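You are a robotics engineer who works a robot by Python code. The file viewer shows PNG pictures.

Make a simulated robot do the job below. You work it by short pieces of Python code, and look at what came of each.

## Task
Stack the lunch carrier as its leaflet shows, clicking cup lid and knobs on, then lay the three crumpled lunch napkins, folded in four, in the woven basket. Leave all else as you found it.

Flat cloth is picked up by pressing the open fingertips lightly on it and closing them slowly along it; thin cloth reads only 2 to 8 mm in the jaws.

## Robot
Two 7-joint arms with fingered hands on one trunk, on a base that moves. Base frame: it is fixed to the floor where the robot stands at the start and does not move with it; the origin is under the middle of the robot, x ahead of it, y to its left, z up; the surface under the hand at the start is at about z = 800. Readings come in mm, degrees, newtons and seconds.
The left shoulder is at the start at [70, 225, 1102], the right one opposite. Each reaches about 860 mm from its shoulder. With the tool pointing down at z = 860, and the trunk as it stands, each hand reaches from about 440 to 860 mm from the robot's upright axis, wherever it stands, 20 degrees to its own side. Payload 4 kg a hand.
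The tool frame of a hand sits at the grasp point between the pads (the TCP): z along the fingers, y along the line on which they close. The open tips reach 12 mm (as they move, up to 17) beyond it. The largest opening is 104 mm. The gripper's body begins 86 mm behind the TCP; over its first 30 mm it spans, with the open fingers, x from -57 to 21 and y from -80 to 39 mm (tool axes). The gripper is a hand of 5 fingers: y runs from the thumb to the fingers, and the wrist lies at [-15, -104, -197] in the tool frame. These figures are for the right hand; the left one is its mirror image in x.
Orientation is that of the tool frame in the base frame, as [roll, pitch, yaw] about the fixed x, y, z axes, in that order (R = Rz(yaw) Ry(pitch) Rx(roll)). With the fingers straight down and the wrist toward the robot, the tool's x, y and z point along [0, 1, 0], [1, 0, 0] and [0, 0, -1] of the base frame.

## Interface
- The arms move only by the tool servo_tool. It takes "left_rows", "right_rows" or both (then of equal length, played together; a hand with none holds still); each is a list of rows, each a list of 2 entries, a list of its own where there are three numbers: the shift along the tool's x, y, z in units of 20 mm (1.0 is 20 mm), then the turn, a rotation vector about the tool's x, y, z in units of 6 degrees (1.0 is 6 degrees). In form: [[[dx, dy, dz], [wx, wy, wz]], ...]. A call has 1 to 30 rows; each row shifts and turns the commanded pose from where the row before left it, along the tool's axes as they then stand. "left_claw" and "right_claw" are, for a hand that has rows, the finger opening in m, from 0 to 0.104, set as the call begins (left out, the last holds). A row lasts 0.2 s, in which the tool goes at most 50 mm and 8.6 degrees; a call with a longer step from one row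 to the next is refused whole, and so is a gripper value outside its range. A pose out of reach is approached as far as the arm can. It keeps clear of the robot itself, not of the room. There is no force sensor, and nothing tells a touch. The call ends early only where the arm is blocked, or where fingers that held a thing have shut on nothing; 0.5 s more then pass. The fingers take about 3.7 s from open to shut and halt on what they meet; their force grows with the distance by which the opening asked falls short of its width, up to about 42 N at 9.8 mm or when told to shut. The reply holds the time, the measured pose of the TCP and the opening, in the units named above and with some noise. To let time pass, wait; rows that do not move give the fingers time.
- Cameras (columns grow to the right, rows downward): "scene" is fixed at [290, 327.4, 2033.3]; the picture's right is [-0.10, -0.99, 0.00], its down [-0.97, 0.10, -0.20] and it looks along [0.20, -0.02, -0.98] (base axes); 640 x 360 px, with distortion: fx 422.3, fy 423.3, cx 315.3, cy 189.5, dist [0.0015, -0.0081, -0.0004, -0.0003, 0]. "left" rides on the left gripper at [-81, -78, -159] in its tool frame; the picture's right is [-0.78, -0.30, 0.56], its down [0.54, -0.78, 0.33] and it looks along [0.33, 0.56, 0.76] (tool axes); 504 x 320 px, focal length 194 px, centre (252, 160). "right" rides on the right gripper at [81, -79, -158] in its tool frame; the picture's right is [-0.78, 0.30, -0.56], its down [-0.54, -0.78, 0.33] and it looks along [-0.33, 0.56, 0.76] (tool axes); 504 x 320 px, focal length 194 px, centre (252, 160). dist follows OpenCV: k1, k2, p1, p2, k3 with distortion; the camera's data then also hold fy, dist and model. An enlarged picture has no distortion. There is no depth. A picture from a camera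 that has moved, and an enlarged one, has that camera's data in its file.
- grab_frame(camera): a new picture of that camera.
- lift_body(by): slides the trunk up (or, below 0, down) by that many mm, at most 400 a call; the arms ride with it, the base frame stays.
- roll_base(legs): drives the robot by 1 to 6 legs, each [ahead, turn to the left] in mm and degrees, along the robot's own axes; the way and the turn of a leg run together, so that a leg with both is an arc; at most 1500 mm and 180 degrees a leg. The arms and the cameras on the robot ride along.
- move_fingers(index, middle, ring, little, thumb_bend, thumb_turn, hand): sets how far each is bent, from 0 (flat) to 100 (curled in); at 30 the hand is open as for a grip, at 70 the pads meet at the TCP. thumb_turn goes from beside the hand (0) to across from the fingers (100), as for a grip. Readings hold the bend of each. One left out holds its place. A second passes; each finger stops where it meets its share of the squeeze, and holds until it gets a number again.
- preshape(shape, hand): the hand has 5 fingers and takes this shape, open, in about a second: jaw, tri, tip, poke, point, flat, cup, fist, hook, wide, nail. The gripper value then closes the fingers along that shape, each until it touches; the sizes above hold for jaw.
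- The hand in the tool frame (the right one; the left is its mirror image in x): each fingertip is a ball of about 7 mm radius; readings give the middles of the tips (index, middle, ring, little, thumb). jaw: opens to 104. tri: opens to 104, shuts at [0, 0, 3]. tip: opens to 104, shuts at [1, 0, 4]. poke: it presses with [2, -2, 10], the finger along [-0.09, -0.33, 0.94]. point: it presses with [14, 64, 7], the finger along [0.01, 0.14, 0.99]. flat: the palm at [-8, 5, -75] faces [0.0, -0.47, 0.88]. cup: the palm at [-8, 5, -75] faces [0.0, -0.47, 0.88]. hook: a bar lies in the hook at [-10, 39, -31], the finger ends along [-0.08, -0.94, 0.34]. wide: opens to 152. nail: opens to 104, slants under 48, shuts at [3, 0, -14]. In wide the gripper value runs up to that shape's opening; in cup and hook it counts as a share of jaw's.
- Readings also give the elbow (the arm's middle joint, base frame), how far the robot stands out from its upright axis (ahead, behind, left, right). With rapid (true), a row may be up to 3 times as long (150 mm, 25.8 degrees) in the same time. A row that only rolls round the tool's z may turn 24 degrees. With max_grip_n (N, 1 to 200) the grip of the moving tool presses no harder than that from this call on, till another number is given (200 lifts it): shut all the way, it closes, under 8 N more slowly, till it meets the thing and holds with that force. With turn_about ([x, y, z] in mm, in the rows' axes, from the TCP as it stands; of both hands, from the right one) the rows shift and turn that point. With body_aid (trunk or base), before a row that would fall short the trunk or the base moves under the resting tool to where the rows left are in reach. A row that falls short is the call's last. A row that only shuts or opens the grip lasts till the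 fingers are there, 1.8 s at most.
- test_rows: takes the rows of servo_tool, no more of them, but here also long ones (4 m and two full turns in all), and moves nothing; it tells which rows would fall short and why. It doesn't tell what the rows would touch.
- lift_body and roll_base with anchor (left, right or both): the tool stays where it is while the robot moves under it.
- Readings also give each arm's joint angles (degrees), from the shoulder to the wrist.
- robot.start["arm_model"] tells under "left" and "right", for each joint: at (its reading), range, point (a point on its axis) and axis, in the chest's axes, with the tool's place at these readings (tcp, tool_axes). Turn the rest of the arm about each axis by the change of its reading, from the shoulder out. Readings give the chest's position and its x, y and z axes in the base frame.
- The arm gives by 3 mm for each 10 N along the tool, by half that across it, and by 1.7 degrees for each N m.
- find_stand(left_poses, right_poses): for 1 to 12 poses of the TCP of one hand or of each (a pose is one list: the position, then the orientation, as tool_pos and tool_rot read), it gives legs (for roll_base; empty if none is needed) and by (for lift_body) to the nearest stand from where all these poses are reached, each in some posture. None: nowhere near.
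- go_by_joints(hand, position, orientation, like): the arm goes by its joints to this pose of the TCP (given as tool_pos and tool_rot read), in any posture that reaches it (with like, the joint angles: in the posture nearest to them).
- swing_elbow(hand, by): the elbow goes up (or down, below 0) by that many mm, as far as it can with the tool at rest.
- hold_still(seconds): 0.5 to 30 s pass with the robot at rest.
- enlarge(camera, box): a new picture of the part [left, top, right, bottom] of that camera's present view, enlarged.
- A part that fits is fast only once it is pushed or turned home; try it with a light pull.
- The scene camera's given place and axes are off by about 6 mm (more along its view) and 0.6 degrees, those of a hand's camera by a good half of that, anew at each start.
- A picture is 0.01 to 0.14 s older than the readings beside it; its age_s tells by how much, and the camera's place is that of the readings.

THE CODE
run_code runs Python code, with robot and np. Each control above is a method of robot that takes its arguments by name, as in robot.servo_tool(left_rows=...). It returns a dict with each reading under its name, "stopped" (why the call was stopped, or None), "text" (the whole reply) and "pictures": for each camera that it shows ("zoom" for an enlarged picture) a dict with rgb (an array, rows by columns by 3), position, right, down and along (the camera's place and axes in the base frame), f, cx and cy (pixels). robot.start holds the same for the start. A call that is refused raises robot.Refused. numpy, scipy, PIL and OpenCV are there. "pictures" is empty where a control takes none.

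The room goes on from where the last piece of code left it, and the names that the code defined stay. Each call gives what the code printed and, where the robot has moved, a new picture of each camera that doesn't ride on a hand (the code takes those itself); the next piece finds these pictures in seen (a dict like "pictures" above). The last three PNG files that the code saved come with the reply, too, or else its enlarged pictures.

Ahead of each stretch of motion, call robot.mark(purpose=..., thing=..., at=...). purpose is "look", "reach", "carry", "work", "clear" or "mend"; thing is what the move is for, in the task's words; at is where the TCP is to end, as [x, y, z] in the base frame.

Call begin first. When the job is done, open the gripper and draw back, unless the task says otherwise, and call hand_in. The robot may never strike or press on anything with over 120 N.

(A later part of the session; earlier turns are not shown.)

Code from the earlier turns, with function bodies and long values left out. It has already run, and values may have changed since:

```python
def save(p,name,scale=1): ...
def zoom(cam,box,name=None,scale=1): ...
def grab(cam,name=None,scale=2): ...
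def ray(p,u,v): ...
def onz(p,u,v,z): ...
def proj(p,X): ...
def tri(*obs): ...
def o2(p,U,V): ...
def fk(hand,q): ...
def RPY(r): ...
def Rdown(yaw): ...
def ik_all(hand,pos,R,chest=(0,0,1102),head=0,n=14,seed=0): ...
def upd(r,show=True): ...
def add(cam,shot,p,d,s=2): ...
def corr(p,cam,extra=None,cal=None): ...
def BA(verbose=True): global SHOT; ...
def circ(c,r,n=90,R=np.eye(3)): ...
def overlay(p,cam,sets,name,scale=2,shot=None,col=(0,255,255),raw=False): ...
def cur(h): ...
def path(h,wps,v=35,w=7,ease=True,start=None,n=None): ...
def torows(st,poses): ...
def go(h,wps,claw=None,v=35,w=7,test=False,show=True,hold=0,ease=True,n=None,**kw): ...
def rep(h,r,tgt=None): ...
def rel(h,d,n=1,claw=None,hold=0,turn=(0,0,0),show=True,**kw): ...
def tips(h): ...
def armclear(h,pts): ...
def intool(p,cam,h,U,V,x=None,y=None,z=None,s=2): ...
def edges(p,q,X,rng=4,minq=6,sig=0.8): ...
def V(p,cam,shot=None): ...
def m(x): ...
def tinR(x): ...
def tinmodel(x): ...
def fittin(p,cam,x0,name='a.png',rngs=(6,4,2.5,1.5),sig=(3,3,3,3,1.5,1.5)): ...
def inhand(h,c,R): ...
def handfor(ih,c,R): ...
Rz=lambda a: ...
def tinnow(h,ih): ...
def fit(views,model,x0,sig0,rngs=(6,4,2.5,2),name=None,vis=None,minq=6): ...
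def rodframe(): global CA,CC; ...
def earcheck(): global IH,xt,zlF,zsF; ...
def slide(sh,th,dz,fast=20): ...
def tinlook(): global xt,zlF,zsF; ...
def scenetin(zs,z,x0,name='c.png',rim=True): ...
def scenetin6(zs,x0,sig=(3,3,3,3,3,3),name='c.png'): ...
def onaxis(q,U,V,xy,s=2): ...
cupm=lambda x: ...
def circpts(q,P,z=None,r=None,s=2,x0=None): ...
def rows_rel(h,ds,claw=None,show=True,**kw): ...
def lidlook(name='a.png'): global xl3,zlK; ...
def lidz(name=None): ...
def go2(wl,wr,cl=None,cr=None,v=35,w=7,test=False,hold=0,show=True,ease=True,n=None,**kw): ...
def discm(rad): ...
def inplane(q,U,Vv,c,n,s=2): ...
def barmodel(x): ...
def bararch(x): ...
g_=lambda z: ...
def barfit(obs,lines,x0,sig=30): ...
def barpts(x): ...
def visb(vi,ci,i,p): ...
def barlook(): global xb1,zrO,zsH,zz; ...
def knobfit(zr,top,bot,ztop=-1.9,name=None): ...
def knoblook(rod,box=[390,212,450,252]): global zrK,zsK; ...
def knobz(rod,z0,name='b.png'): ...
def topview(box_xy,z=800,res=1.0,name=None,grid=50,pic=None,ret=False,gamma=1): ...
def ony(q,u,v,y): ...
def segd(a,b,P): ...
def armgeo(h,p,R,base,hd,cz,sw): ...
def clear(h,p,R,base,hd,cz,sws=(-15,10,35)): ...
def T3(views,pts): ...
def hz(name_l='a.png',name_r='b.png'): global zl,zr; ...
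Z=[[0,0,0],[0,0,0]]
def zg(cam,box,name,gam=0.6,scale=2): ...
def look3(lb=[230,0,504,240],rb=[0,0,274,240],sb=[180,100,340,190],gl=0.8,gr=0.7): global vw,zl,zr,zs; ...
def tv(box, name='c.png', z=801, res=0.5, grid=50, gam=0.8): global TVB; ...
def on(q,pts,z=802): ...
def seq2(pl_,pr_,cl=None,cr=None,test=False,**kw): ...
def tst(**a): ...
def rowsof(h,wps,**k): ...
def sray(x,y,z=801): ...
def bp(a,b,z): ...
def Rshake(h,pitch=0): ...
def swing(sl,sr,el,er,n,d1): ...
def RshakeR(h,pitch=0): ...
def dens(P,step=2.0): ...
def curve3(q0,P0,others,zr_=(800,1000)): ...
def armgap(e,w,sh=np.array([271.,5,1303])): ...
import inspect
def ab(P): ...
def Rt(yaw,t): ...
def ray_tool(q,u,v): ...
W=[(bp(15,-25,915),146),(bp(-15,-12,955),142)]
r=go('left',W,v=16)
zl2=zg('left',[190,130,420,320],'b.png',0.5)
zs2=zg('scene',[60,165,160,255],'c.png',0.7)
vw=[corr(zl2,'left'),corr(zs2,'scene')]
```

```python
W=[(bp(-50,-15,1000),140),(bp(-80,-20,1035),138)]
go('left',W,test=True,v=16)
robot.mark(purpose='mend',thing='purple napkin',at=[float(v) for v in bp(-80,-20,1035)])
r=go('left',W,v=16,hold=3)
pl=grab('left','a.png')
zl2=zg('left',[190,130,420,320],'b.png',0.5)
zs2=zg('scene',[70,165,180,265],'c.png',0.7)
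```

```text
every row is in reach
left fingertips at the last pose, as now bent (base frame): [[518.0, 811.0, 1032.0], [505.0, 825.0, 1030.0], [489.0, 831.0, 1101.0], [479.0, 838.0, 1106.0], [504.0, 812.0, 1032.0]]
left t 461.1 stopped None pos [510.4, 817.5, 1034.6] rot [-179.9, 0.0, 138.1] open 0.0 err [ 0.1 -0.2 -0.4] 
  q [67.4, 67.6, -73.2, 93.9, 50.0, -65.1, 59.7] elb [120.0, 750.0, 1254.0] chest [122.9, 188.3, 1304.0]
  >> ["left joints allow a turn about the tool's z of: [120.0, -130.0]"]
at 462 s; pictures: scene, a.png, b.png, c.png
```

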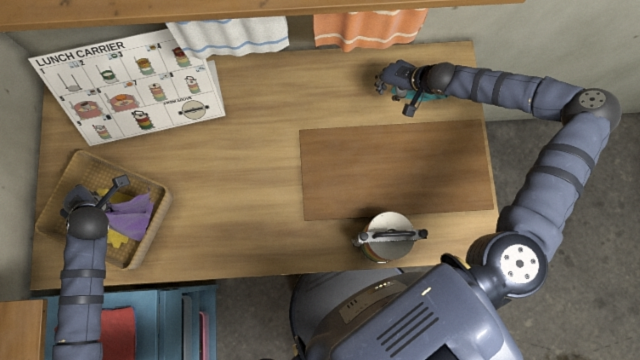

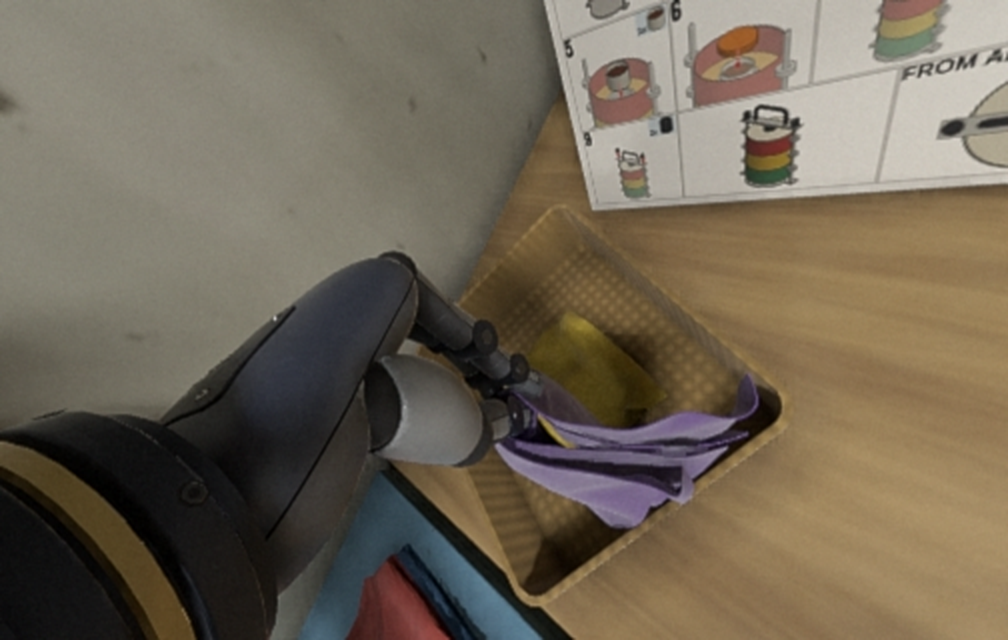

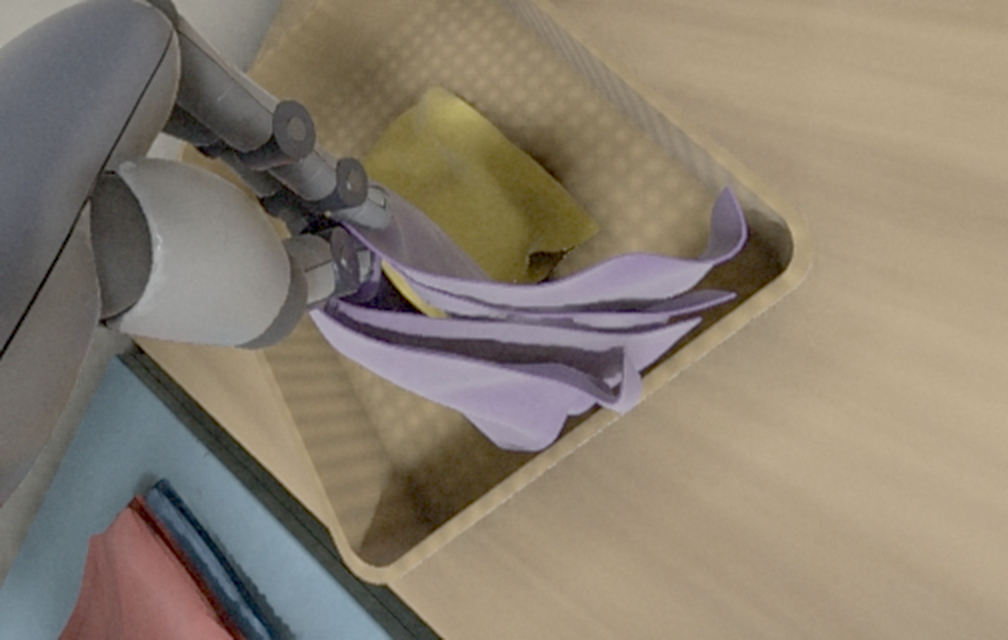

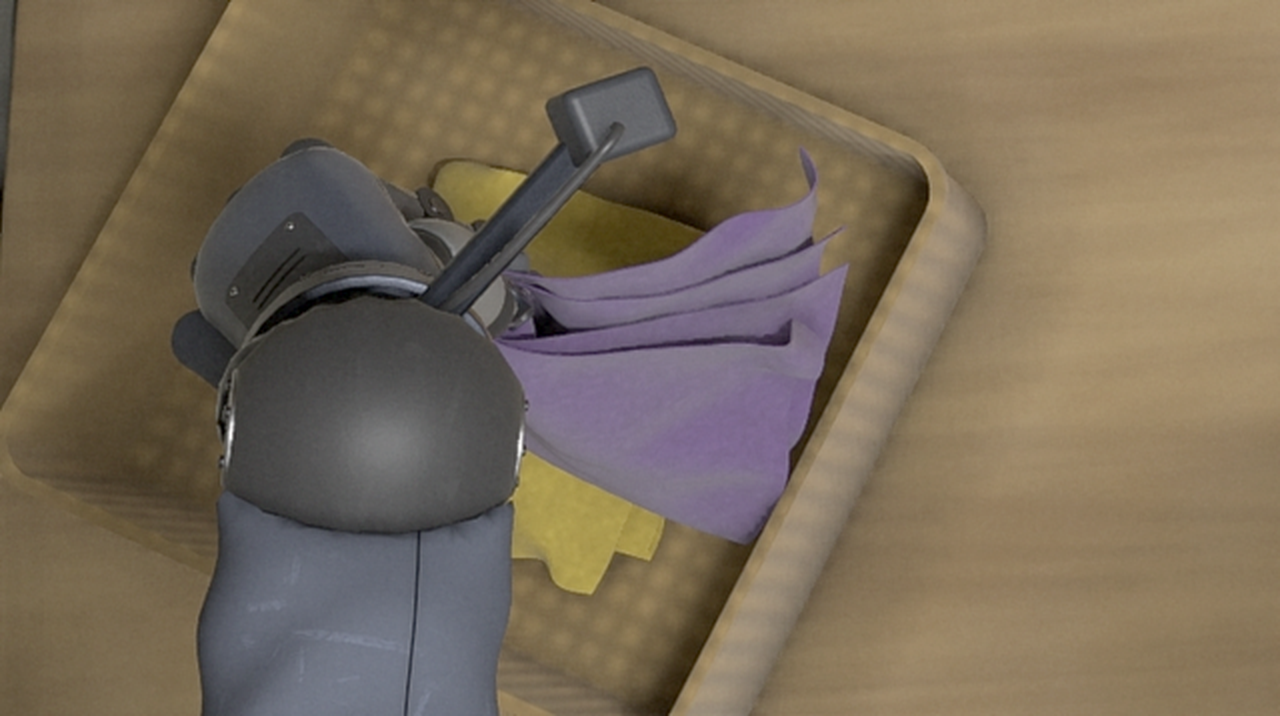

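```python
vw=[corr(zl2,'left'),corr(zs2,'scene')]
p0,R0=cur('left')
for nm,a,b in [('K4',(727,188),(802,149)),('K3',(736,296),(843,227)),('K2',(700,319),(848,264)),('K1',(622,348),(791,320)),('K1b',(625,412),(815,378)),('F',(540,450),(745,543)),('F2',(505,447),(745,543)),('e4',(640,254),(745,213))]:
    X,e=T3(vw,[a,b]); print(nm,X,ab(X),'tool',np.round(R0.T@(X-p0)),np.round(e,1))
zl3=zg('left',[240,180,400,280],'a.png',0.6)
zs3=zg('scene',[100,185,160,245],'c.png',0.7)
```

```text
K4 [566.7 737.5 953.8] [-121.3 -108.9  953.8] tool [-95. -22.  81.] [1.8 1.8]
K3 [537.2 727.2 944.2] [-144.9  -88.5  944.2] tool [-80. -49.  90.] [0.7 0.7]
K2 [528.2 736.8 916.2] [-141.1  -75.9  916.2] tool [-67. -48. 118.] [0.6 0.6]
K1 [507.8 755.4 925. ] [-135.2  -49.   925. ] tool [-40. -48. 110.] [0.6 0.6]
K1b [486.8 749.6 917.6] [-150.7  -33.7  917.6] tool [-28. -66. 117.] [0.1 0.1]
F [440.8 796.7 848. ] [-133.    29.7  848. ] tool [ 38. -62. 187.] [8.4 8.4]
F2 [437.6 803.9 849.7] [-128.3   36.1  849.7] tool [ 45. -58. 185.] [0.4 0.4]
e4 [537.3 749.3 978.8] [-125.8  -77.6  978.8] tool [-66. -33.  56.] [0.2 0.2]
at 462 s; pictures: a.png, c.png
```

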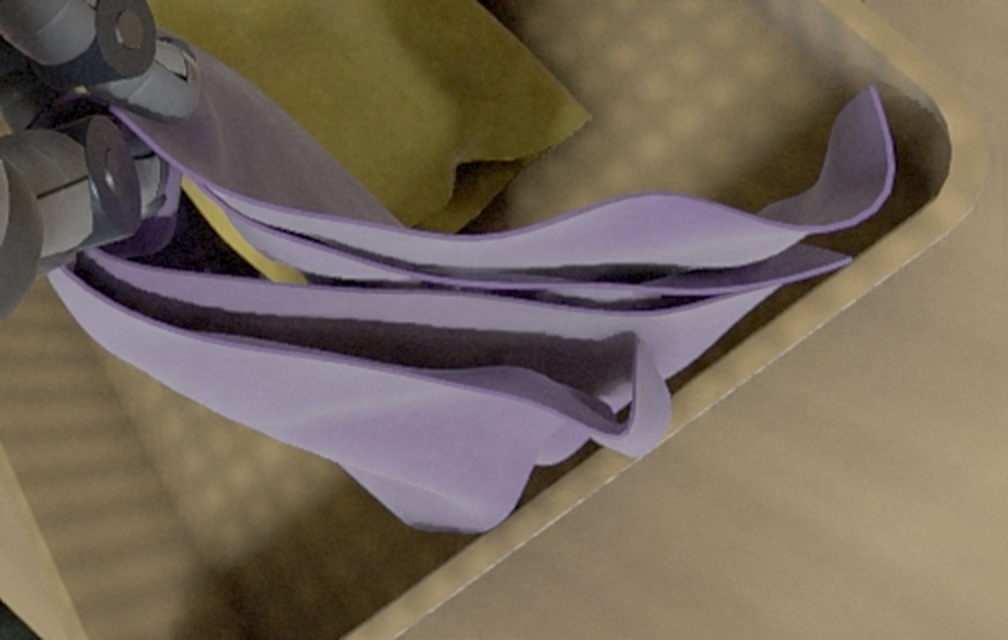

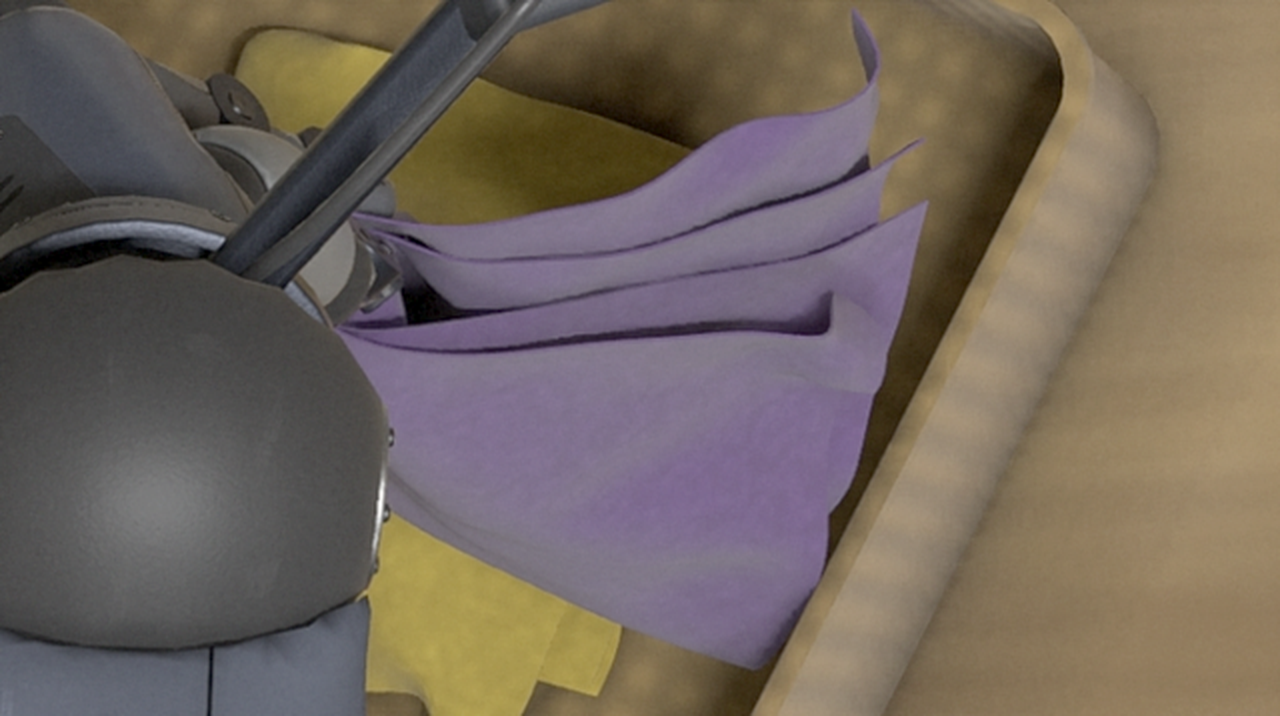

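```python
W=[(bp(-76,-20,1008),138),(bp(-52,-26,966),137),(bp(-12,-35,916),Rt(135,3)),(bp(28,-43,870),Rt(133,10)),(bp(52,-47,842),Rt(132,17))]
go('left',W,test=True,v=18)
robot.mark(purpose='carry',thing='purple napkin',at=[float(v) for v in bp(52,-47,842)])
r=go('left',W,v=18)
pl=grab('left','a.png')
zl2=zg('left',[170,150,400,320],'b.png',0.5)
zs2=zg('scene',[60,160,170,260],'c.png',0.7)
```

```text
every row is in reach
left fingertips at the last pose, as now bent (base frame): [[607.0, 912.0, 840.0], [596.0, 928.0, 839.0], [566.0, 922.0, 905.0], [555.0, 929.0, 909.0], [594.0, 915.0, 838.0]]
left t 465.3 stopped None pos [599.2, 919.4, 842.6] rot [162.9, -0.5, 131.9] open 0.0 err [-0.5  0.9  0.6] 
  q [53.0, 38.5, -73.0, 34.7, 27.3, -15.5, 59.3] elb [238.0, 681.0, 1146.0] chest [122.9, 188.2, 1303.5]
  >> ["left joints allow a turn about the tool's z of: [0.0, -50.0]"]
at 466 s; pictures: scene, a.png, b.png, c.png
```

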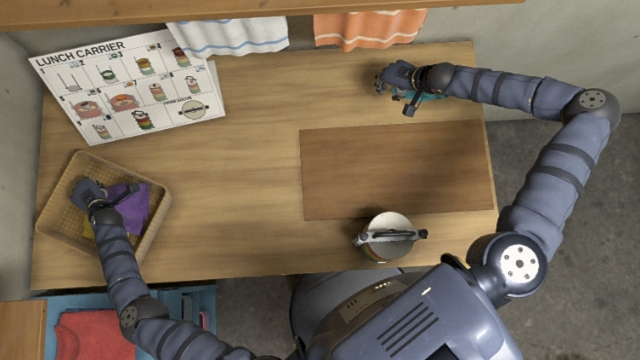

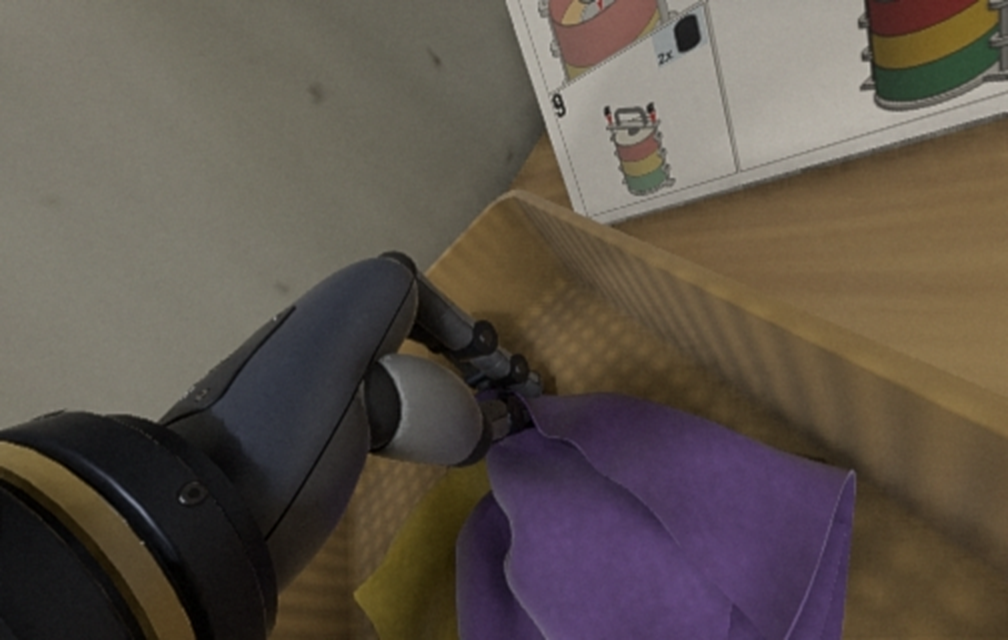

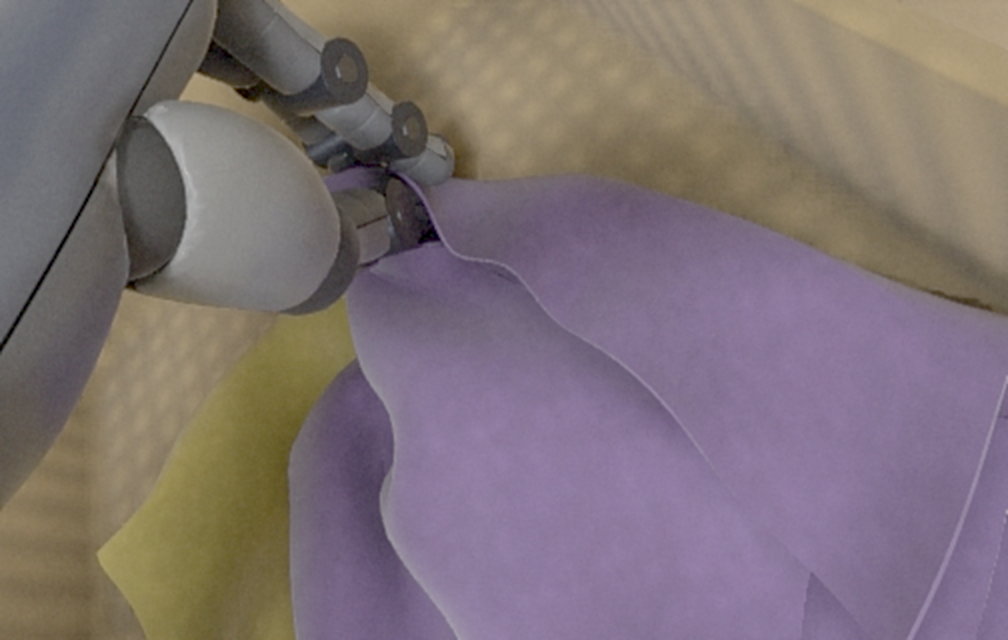

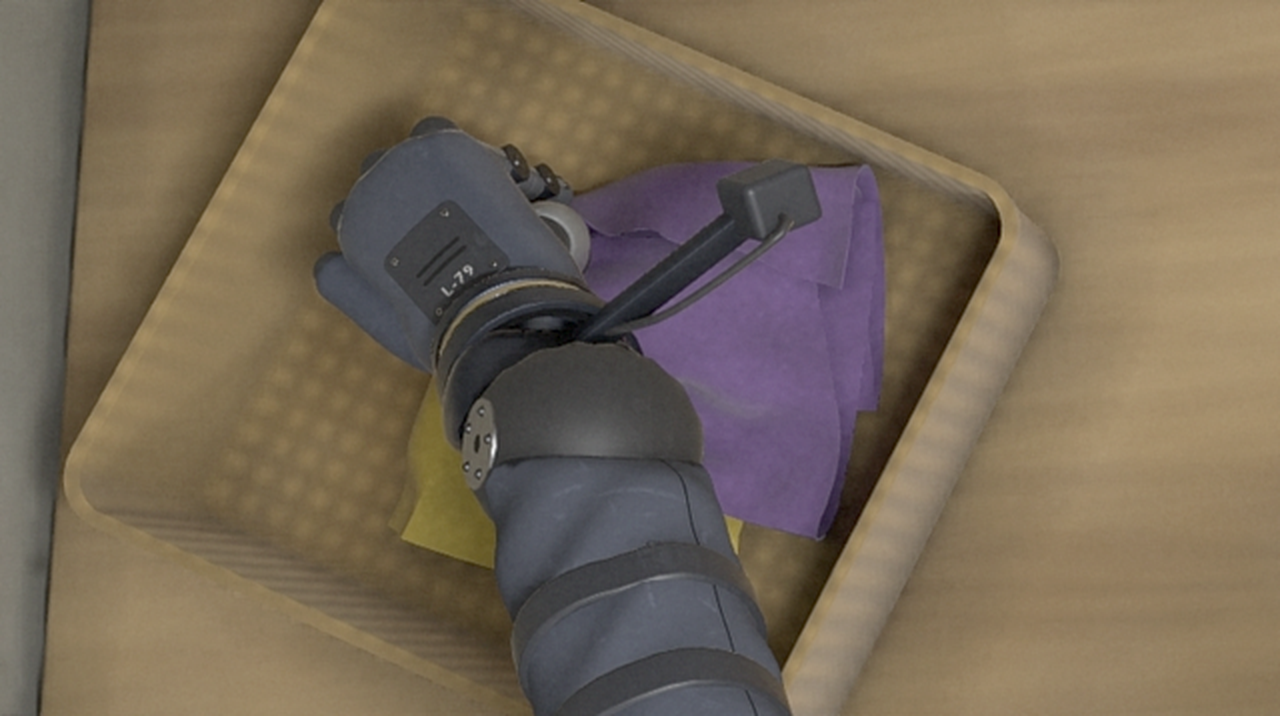

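```python
r=robot.servo_tool(left_rows=[Z]*3,left_claw=0.026);upd(r,False)
W=[(bp(46,-66,850),Rt(132,15)),(bp(40,-74,872),Rt(134,11)),(bp(34,-74,905),Rt(138,6))]
go('left',W,test=True,v=14)
robot.mark(purpose='clear',thing='purple napkin',at=[float(v) for v in bp(34,-74,905)])
r=go('left',W,v=14)
pl=grab('left','a.png')
zl2=zg('left',[170,150,400,320],'b.png',0.5)
zs2=zg('scene',[60,160,170,260],'c.png',0.7)
```

```text
every row is in reach
left fingertips at the last pose, as now bent (base frame): [[635.0, 899.0, 903.0], [621.0, 910.0, 904.0], [587.0, 897.0, 959.0], [577.0, 903.0, 966.0], [600.0, 874.0, 900.0]]
left t 469.0 stopped None pos [614.0, 889.0, 905.6] rot [174.2, 0.3, 138.0] open 28.5 err [-0.1 -0.4  0.6] 
  q [63.3, 41.9, -78.1, 46.6, 46.3, -38.2, 51.1] elb [245.0, 700.0, 1191.0] chest [122.9, 188.3, 1303.5]
  >> ["left joints allow a turn about the tool's z of: [10.0, -50.0]"]
at 469 s; pictures: scene, a.png, b.png, c.png
```

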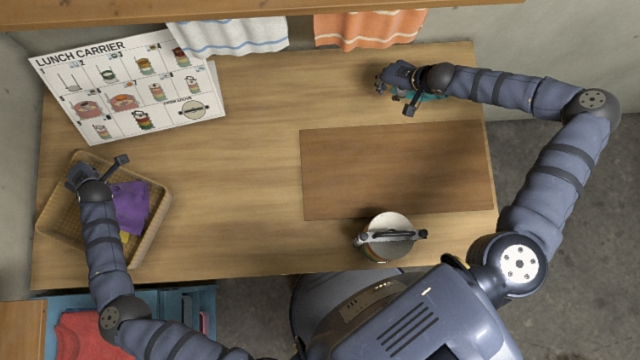

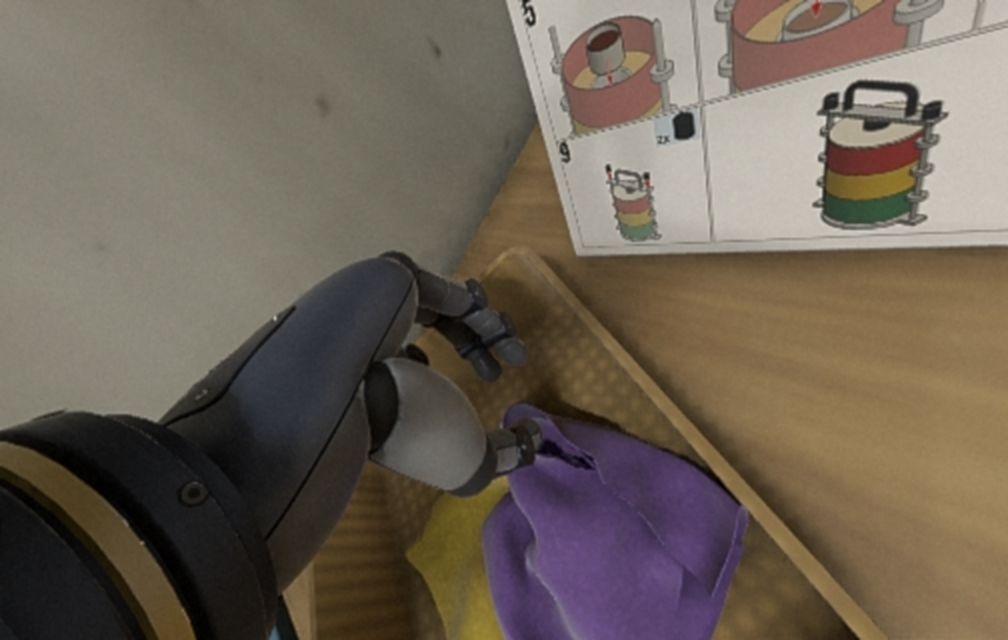

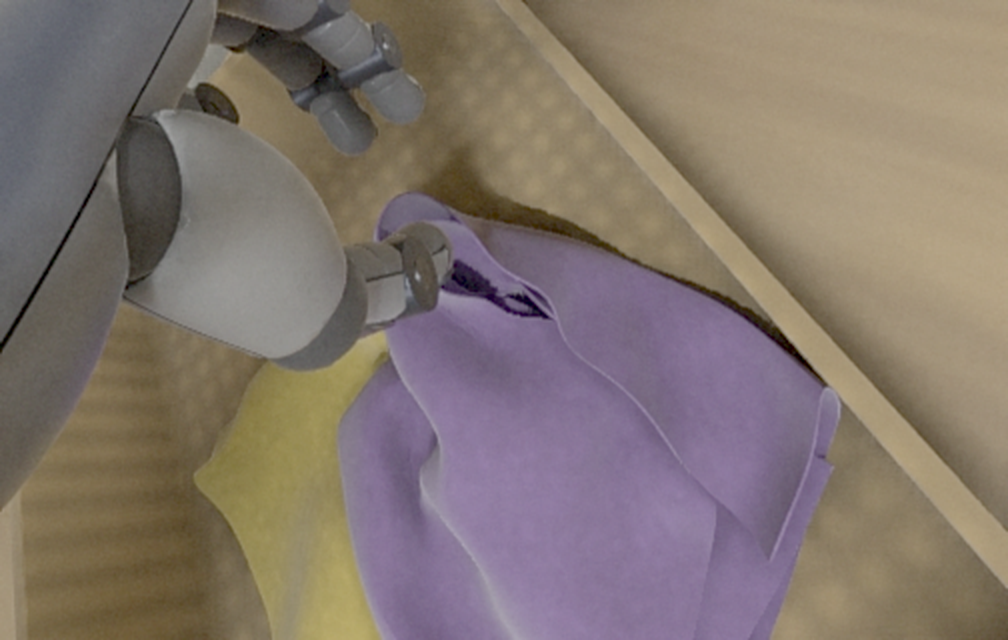

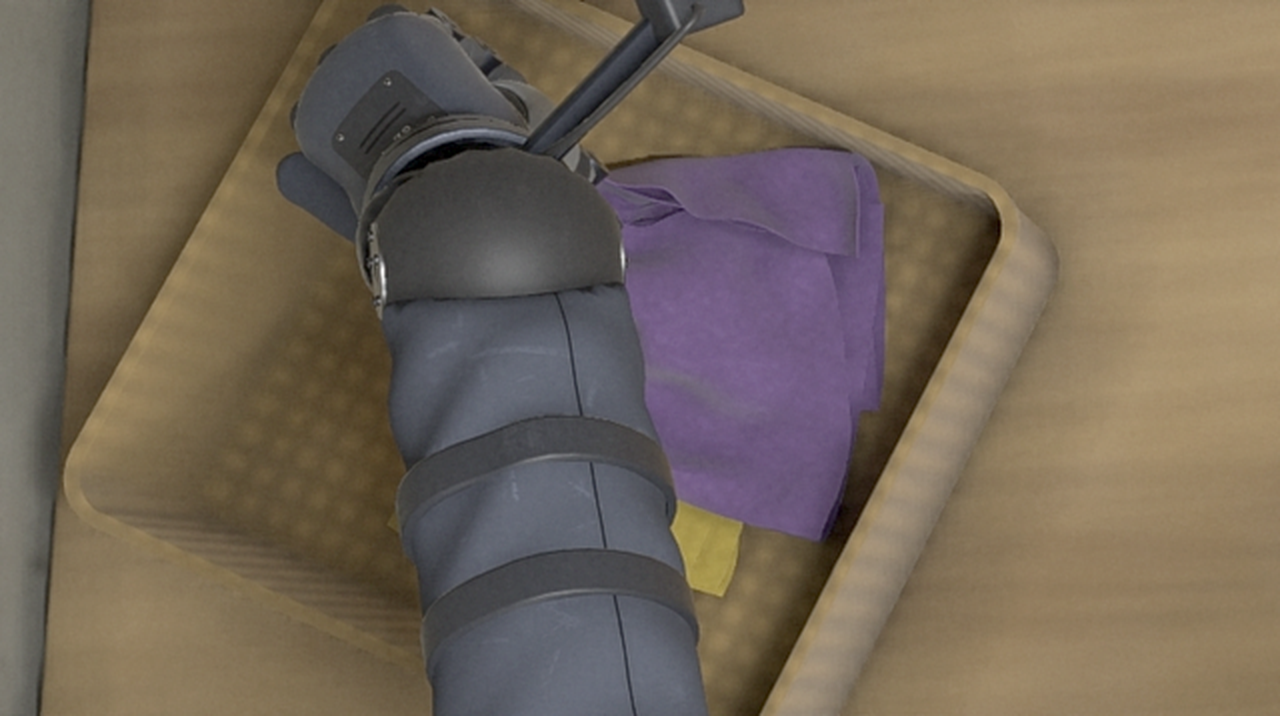

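```python
W=[(bp(10,-100,950),145),((650,690,965),158)]
go('left',W,test=True,v=28)
robot.mark(purpose='clear',thing='purple napkin',at=[650,690,965])
r=go('left',W,v=28)
pl=grab('left','a.png')
tv([380,700,740,1060],'b.png',z=820,res=0.4,gam=0.6)
zs2=zg('scene',[80,172,160,252],'c.png',0.7)
```

```text
every row is in reach
left fingertips at the last pose, as now bent (base frame): [[666.0, 706.0, 960.0], [649.0, 712.0, 961.0], [624.0, 692.0, 1019.0], [612.0, 696.0, 1026.0], [642.0, 670.0, 961.0]]
left t 471.4 stopped None pos [649.2, 689.9, 963.4] rot [179.6, 0.1, 157.8] open 28.5 err [-0.8 -0.1 -1.6] 
  q [69.5, 32.7, -81.1, 72.5, 36.5, -81.4, 91.1] elb [297.0, 673.0, 1206.0] chest [123.0, 188.3, 1303.7]
  >> ["left joints allow a turn about the tool's z of: [120.0, -60.0]"]
tv: x=700-0.4*row, y=1060-0.4*col
at 471 s; pictures: scene, a.png, b.png, c.png
```

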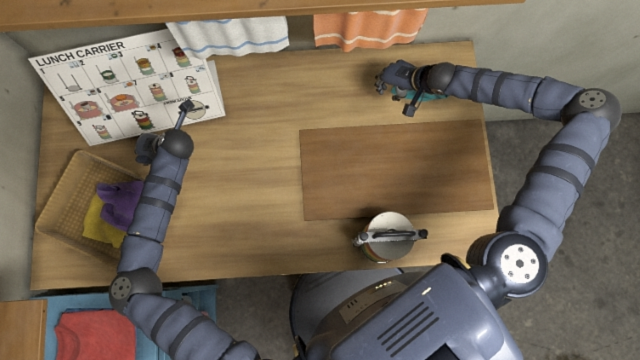

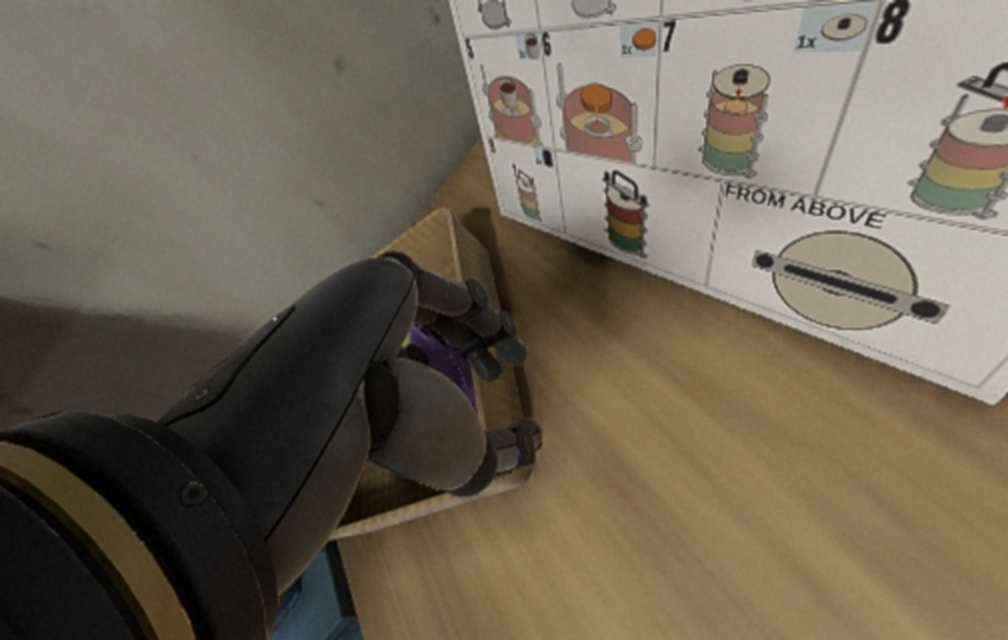

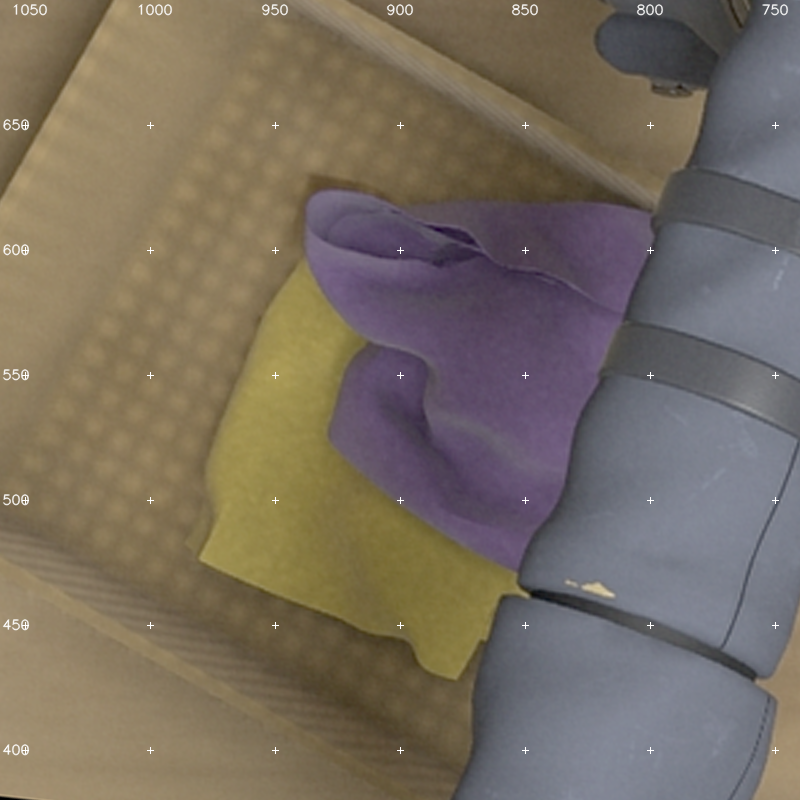

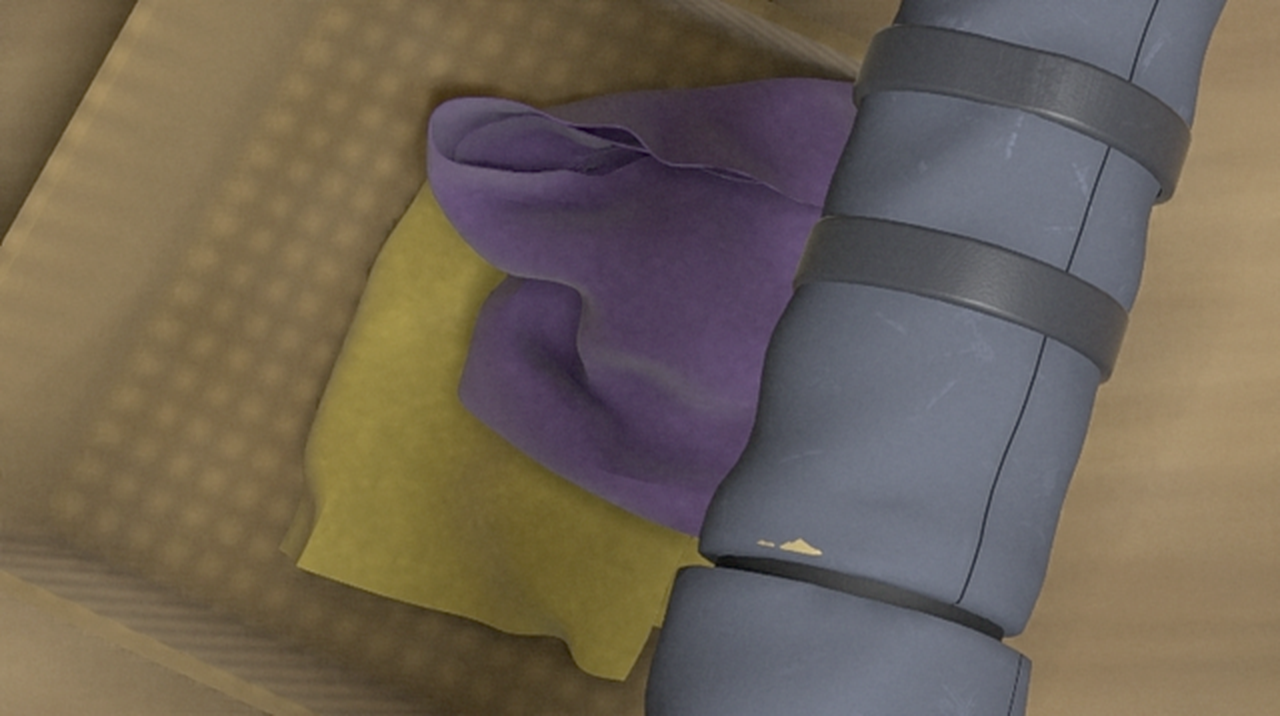

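```python
zs_old=robot.enlarge(camera='scene',box=[60,160,170,260])['pictures']['zoom']
vw=[corr(zl2,'left'),corr(zs_old,'scene')]
for nm,a,b in [('K4',(772,560),(858,257)),('fold top',(822,392),(857,155)),('x ply1 hem',(716,505),(828,255)),('K3',(832,467),(884,205)),('edge',(560,335),(690,212)),('edge2',(545,300),(672,195)),('T',(410,193),None)]:
    if b is None: continue
    X,e=T3(vw,[a,b]); print(nm,X,ab(X),np.round(e,1))
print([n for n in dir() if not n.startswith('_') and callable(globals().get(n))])
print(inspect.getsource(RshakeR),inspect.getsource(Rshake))
```

```text
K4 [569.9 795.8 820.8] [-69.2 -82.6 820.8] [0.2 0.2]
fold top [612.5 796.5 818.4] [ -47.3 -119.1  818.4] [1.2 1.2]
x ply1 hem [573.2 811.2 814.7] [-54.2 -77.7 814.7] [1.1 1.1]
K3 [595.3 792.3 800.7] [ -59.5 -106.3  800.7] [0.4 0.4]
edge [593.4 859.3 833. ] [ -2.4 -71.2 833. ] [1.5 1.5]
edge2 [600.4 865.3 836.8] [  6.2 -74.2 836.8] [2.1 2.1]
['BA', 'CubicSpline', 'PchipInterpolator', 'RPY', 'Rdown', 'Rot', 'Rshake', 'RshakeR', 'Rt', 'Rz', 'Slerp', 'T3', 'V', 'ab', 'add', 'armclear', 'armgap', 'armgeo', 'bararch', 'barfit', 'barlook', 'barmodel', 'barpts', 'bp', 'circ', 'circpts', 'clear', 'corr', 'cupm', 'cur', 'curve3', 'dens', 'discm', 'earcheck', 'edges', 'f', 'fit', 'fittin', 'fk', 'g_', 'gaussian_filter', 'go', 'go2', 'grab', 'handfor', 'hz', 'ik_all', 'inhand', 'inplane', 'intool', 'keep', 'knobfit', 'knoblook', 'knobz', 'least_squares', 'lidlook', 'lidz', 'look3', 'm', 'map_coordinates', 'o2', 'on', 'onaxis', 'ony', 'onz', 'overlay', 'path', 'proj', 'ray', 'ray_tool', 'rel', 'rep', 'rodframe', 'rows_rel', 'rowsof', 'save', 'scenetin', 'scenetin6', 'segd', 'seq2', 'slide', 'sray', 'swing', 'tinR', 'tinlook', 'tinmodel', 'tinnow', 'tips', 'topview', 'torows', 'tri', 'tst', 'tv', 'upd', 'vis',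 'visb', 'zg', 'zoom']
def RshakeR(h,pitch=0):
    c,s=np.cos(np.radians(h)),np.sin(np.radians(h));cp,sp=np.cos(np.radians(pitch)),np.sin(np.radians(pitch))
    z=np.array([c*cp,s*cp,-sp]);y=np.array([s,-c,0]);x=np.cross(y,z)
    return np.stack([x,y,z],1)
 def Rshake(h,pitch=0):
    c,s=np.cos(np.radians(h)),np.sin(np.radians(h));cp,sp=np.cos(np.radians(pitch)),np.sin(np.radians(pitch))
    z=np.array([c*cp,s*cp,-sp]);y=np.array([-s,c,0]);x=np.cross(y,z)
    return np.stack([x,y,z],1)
at 471 s; pictures: 882_zoom.png
```

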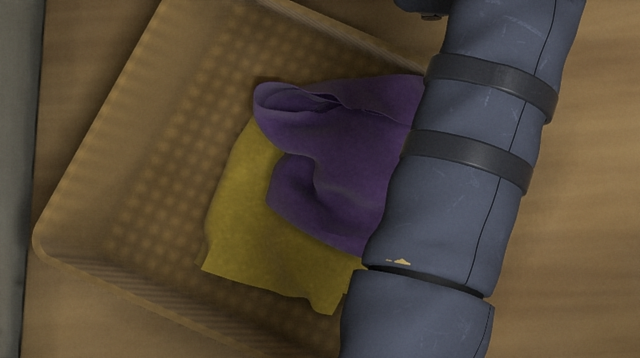

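```python
W=[(bp(-75,-115,930),153),(bp(-57,-92,880),150),(bp(-55,-89,846),150)]
go('left',W,test=True,v=26)
robot.mark(purpose='mend',thing='purple napkin',at=[float(v) for v in bp(-55,-89,846)])
r=go('left',W,v=26,claw=26)
zl2=zg('left',[220,140,360,270],'a.png',0.45)
q=corr(zl2,'left')
print(tips('left'))
for nm,P in [('K4',(569.9,795.8,820.8)),('foldtop',(612.5,796.5,818.4)),('edge',(593.4,859.3,833))]:
    print(nm,np.round(np.array(proj(q,np.array(P))).ravel()*2))
for t in np.array(tips('left'))[[0,1,4]]:
    print('tip at 819',np.round(np.array(proj(q,np.array([t[0],t[1],819.]))).ravel()*2))
```

```text
every row is in reach
left fingertips at the last pose, as now bent (base frame): [[601.0, 818.0, 842.0], [585.0, 826.0, 843.0], [558.0, 811.0, 901.0], [547.0, 816.0, 908.0], [572.0, 786.0, 844.0]]
left t 473.8 stopped None pos [582.6, 804.0, 846.4] rot [-179.7, 0.0, 150.2] open 28.5 err [ 0.  -0.9  0.4] 
  q [58.2, 41.9, -81.6, 61.2, 35.6, -53.6, 79.3] elb [234.0, 696.0, 1169.0] chest [123.0, 188.4, 1302.4]
  >> ["left joints allow a turn about the tool's z of: [40.0, -50.0]"]
[[600.9 817.6 842. ]
 [584.3 825.  843.5]
 [558.2 810.7 901.9]
 [546.6 815.6 908.4]
 [572.3 785.9 843.5]]
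K4 [384. 368.]
foldtop [492. 203.]
edge [234. 129.]
tip at 819 [395. 200.]
tip at 819 [335. 244.]
tip at 819 [427. 387.]
at 474 s; pictures: scene, a.png
```

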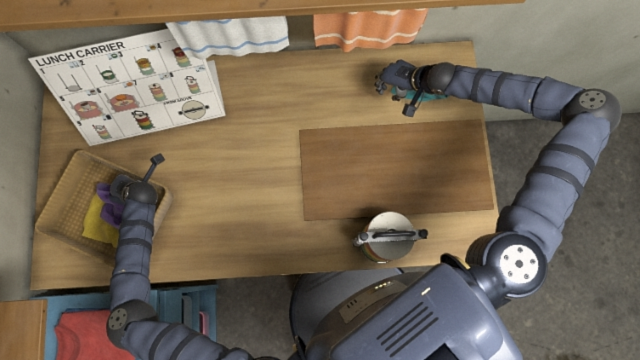

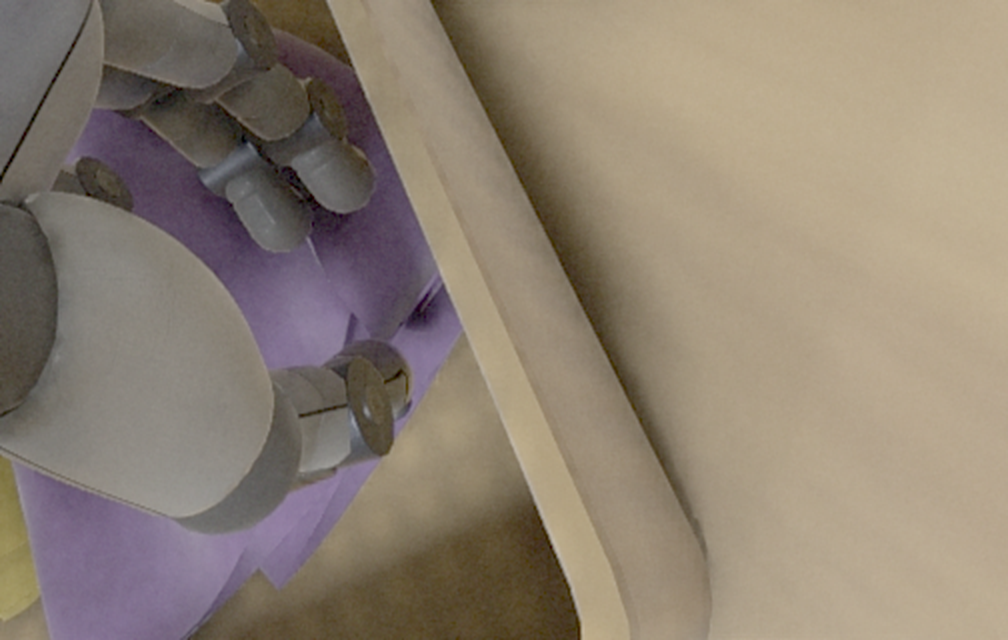

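```python
robot.mark(purpose='mend',thing='purple napkin',at=[float(v) for v in bp(-54,-88,826)])
r=go('left',[(bp(-54,-88,826),150)],v=9)
r=robot.servo_tool(left_rows=[Z]*4,left_claw=0.0,max_grip_n=14);upd(r,False)
zl=zg('left',[220,140,360,270],'a.png',0.45)
r=go('left',[(bp(-54,-92,875),150)],v=14)
zl2=zg('left',[220,140,360,270],'b.png',0.45)
zs2=zg('scene',[80,160,170,245],'c.png',0.7)
```

```text
left t 474.8 stopped None pos [582.2, 806.7, 826.4] rot [179.8, -0.3, 149.7] open 28.5 err [-0.   0.5  0.4] 
  q [56.6, 40.0, -81.7, 57.2, 34.4, -50.6, 79.1] elb [239.0, 689.0, 1159.0] chest [123.0, 188.3, 1302.4]
  >> ["left joints allow a turn about the tool's z of: [30.0, -50.0]"]
left t 479.2 stopped None pos [585.0, 804.6, 874.0] rot [-179.8, 0.0, 150.3] open 0.0 err [-0.7  0.4 -1. ] 
  q [60.4, 43.8, -81.3, 64.8, 37.0, -56.7, 78.4] elb [230.0, 704.0, 1182.0] chest [122.9, 188.4, 1303.1]
  >> ["left joints allow a turn about the tool's z of: [40.0, -60.0]"]
at 479 s; pictures: scene, a.png, b.png, c.png
```

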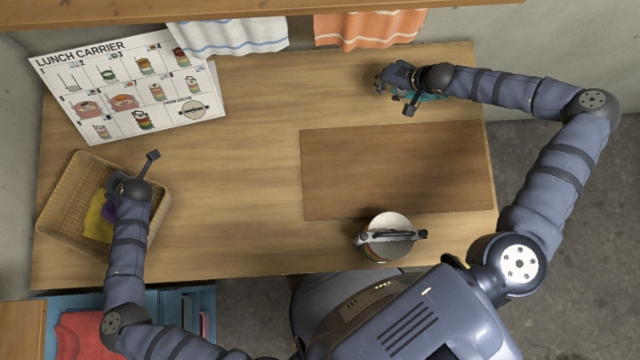

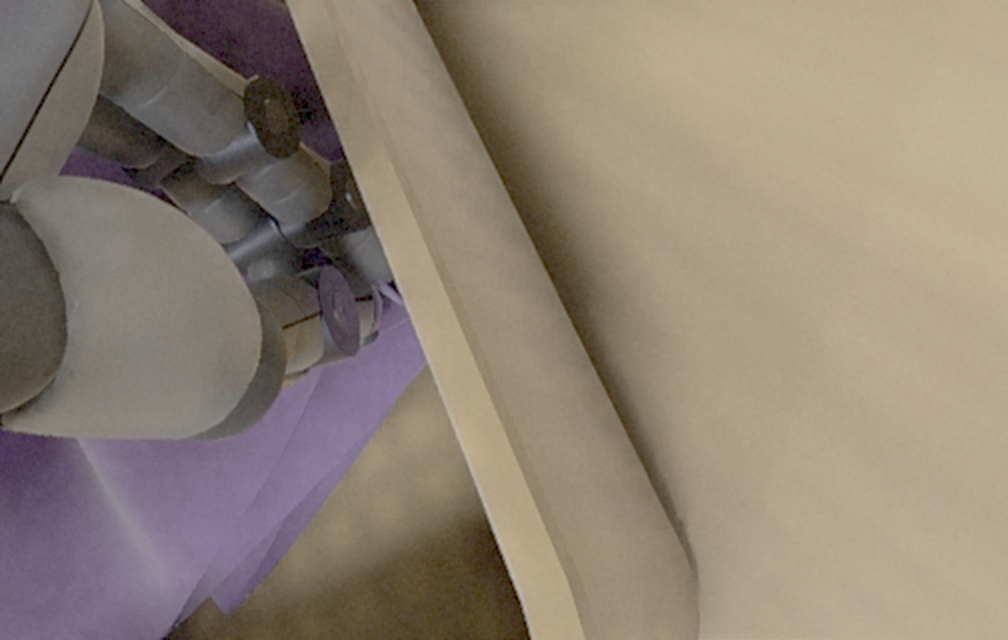

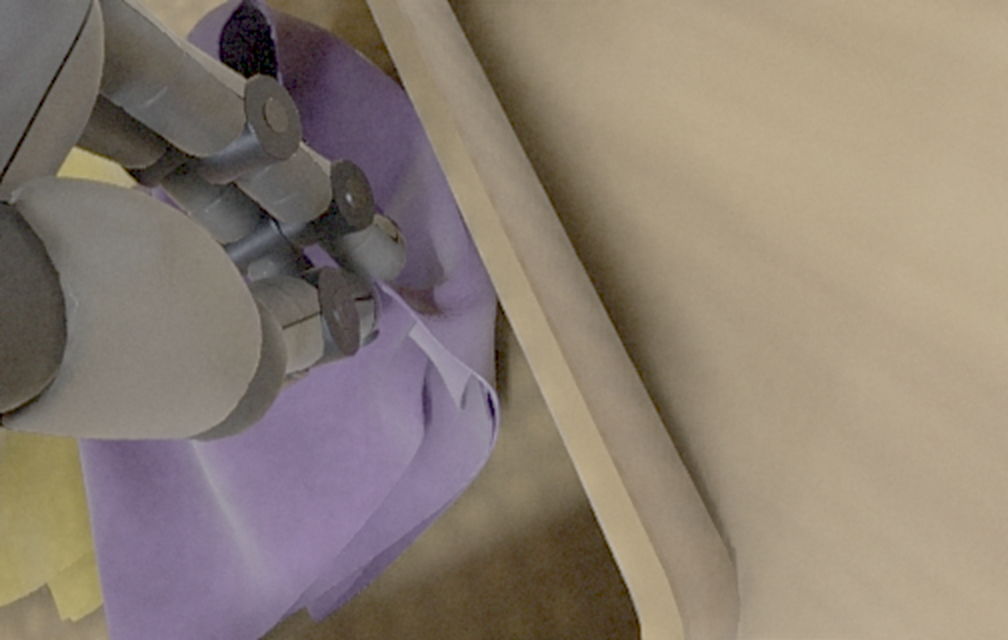

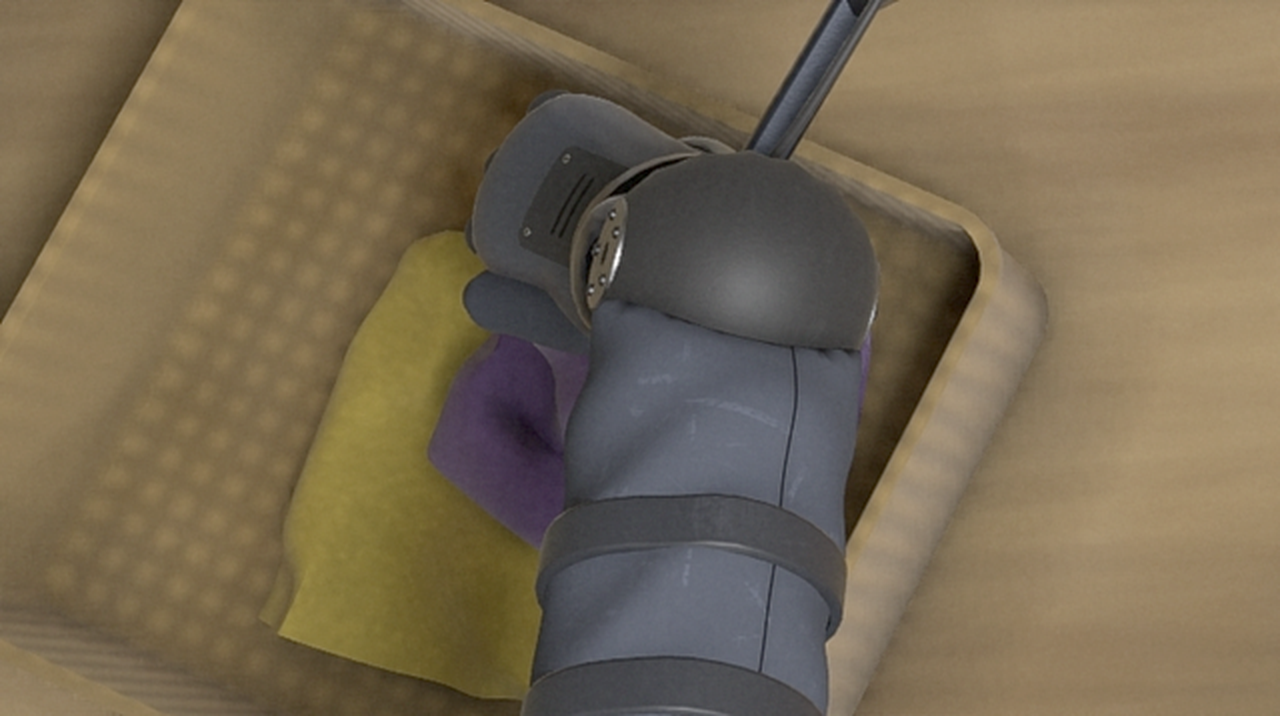

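```python
zl=zg('left',[240,175,300,225],'a.png',0.4)
W=[((582,795,970),148),((585,755,1080),140),((598,680,1170),125),((605,600,1210),110)]
go('left',W,test=True,v=30)
robot.mark(purpose='mend',thing='purple napkin',at=[605,600,1210])
r=go('left',W,v=30,hold=2)
pl=grab('left','b.png')
zs2=zg('scene',[70,110,290,250],'c.png',0.7)
```

```text
every row is in reach
left fingertips at the last pose, as now bent (base frame): [[610.0, 592.0, 1206.0], [602.0, 608.0, 1206.0], [591.0, 621.0, 1275.0], [585.0, 632.0, 1281.0], [599.0, 598.0, 1207.0]]
left t 483.1 stopped None pos [603.3, 599.2, 1210.2] rot [180.0, 0.2, 110.0] open 0.0 err [-1.7 -0.8  0.2] 
  q [89.3, 46.7, -70.6, 101.4, 64.4, -85.0, 49.9] elb [244.0, 723.0, 1308.0] chest [122.9, 188.4, 1303.9]
  >> ["left joints allow a turn about the tool's z of: [130.0, -140.0]"]
at 484 s; pictures: scene, a.png, b.png, c.png
```

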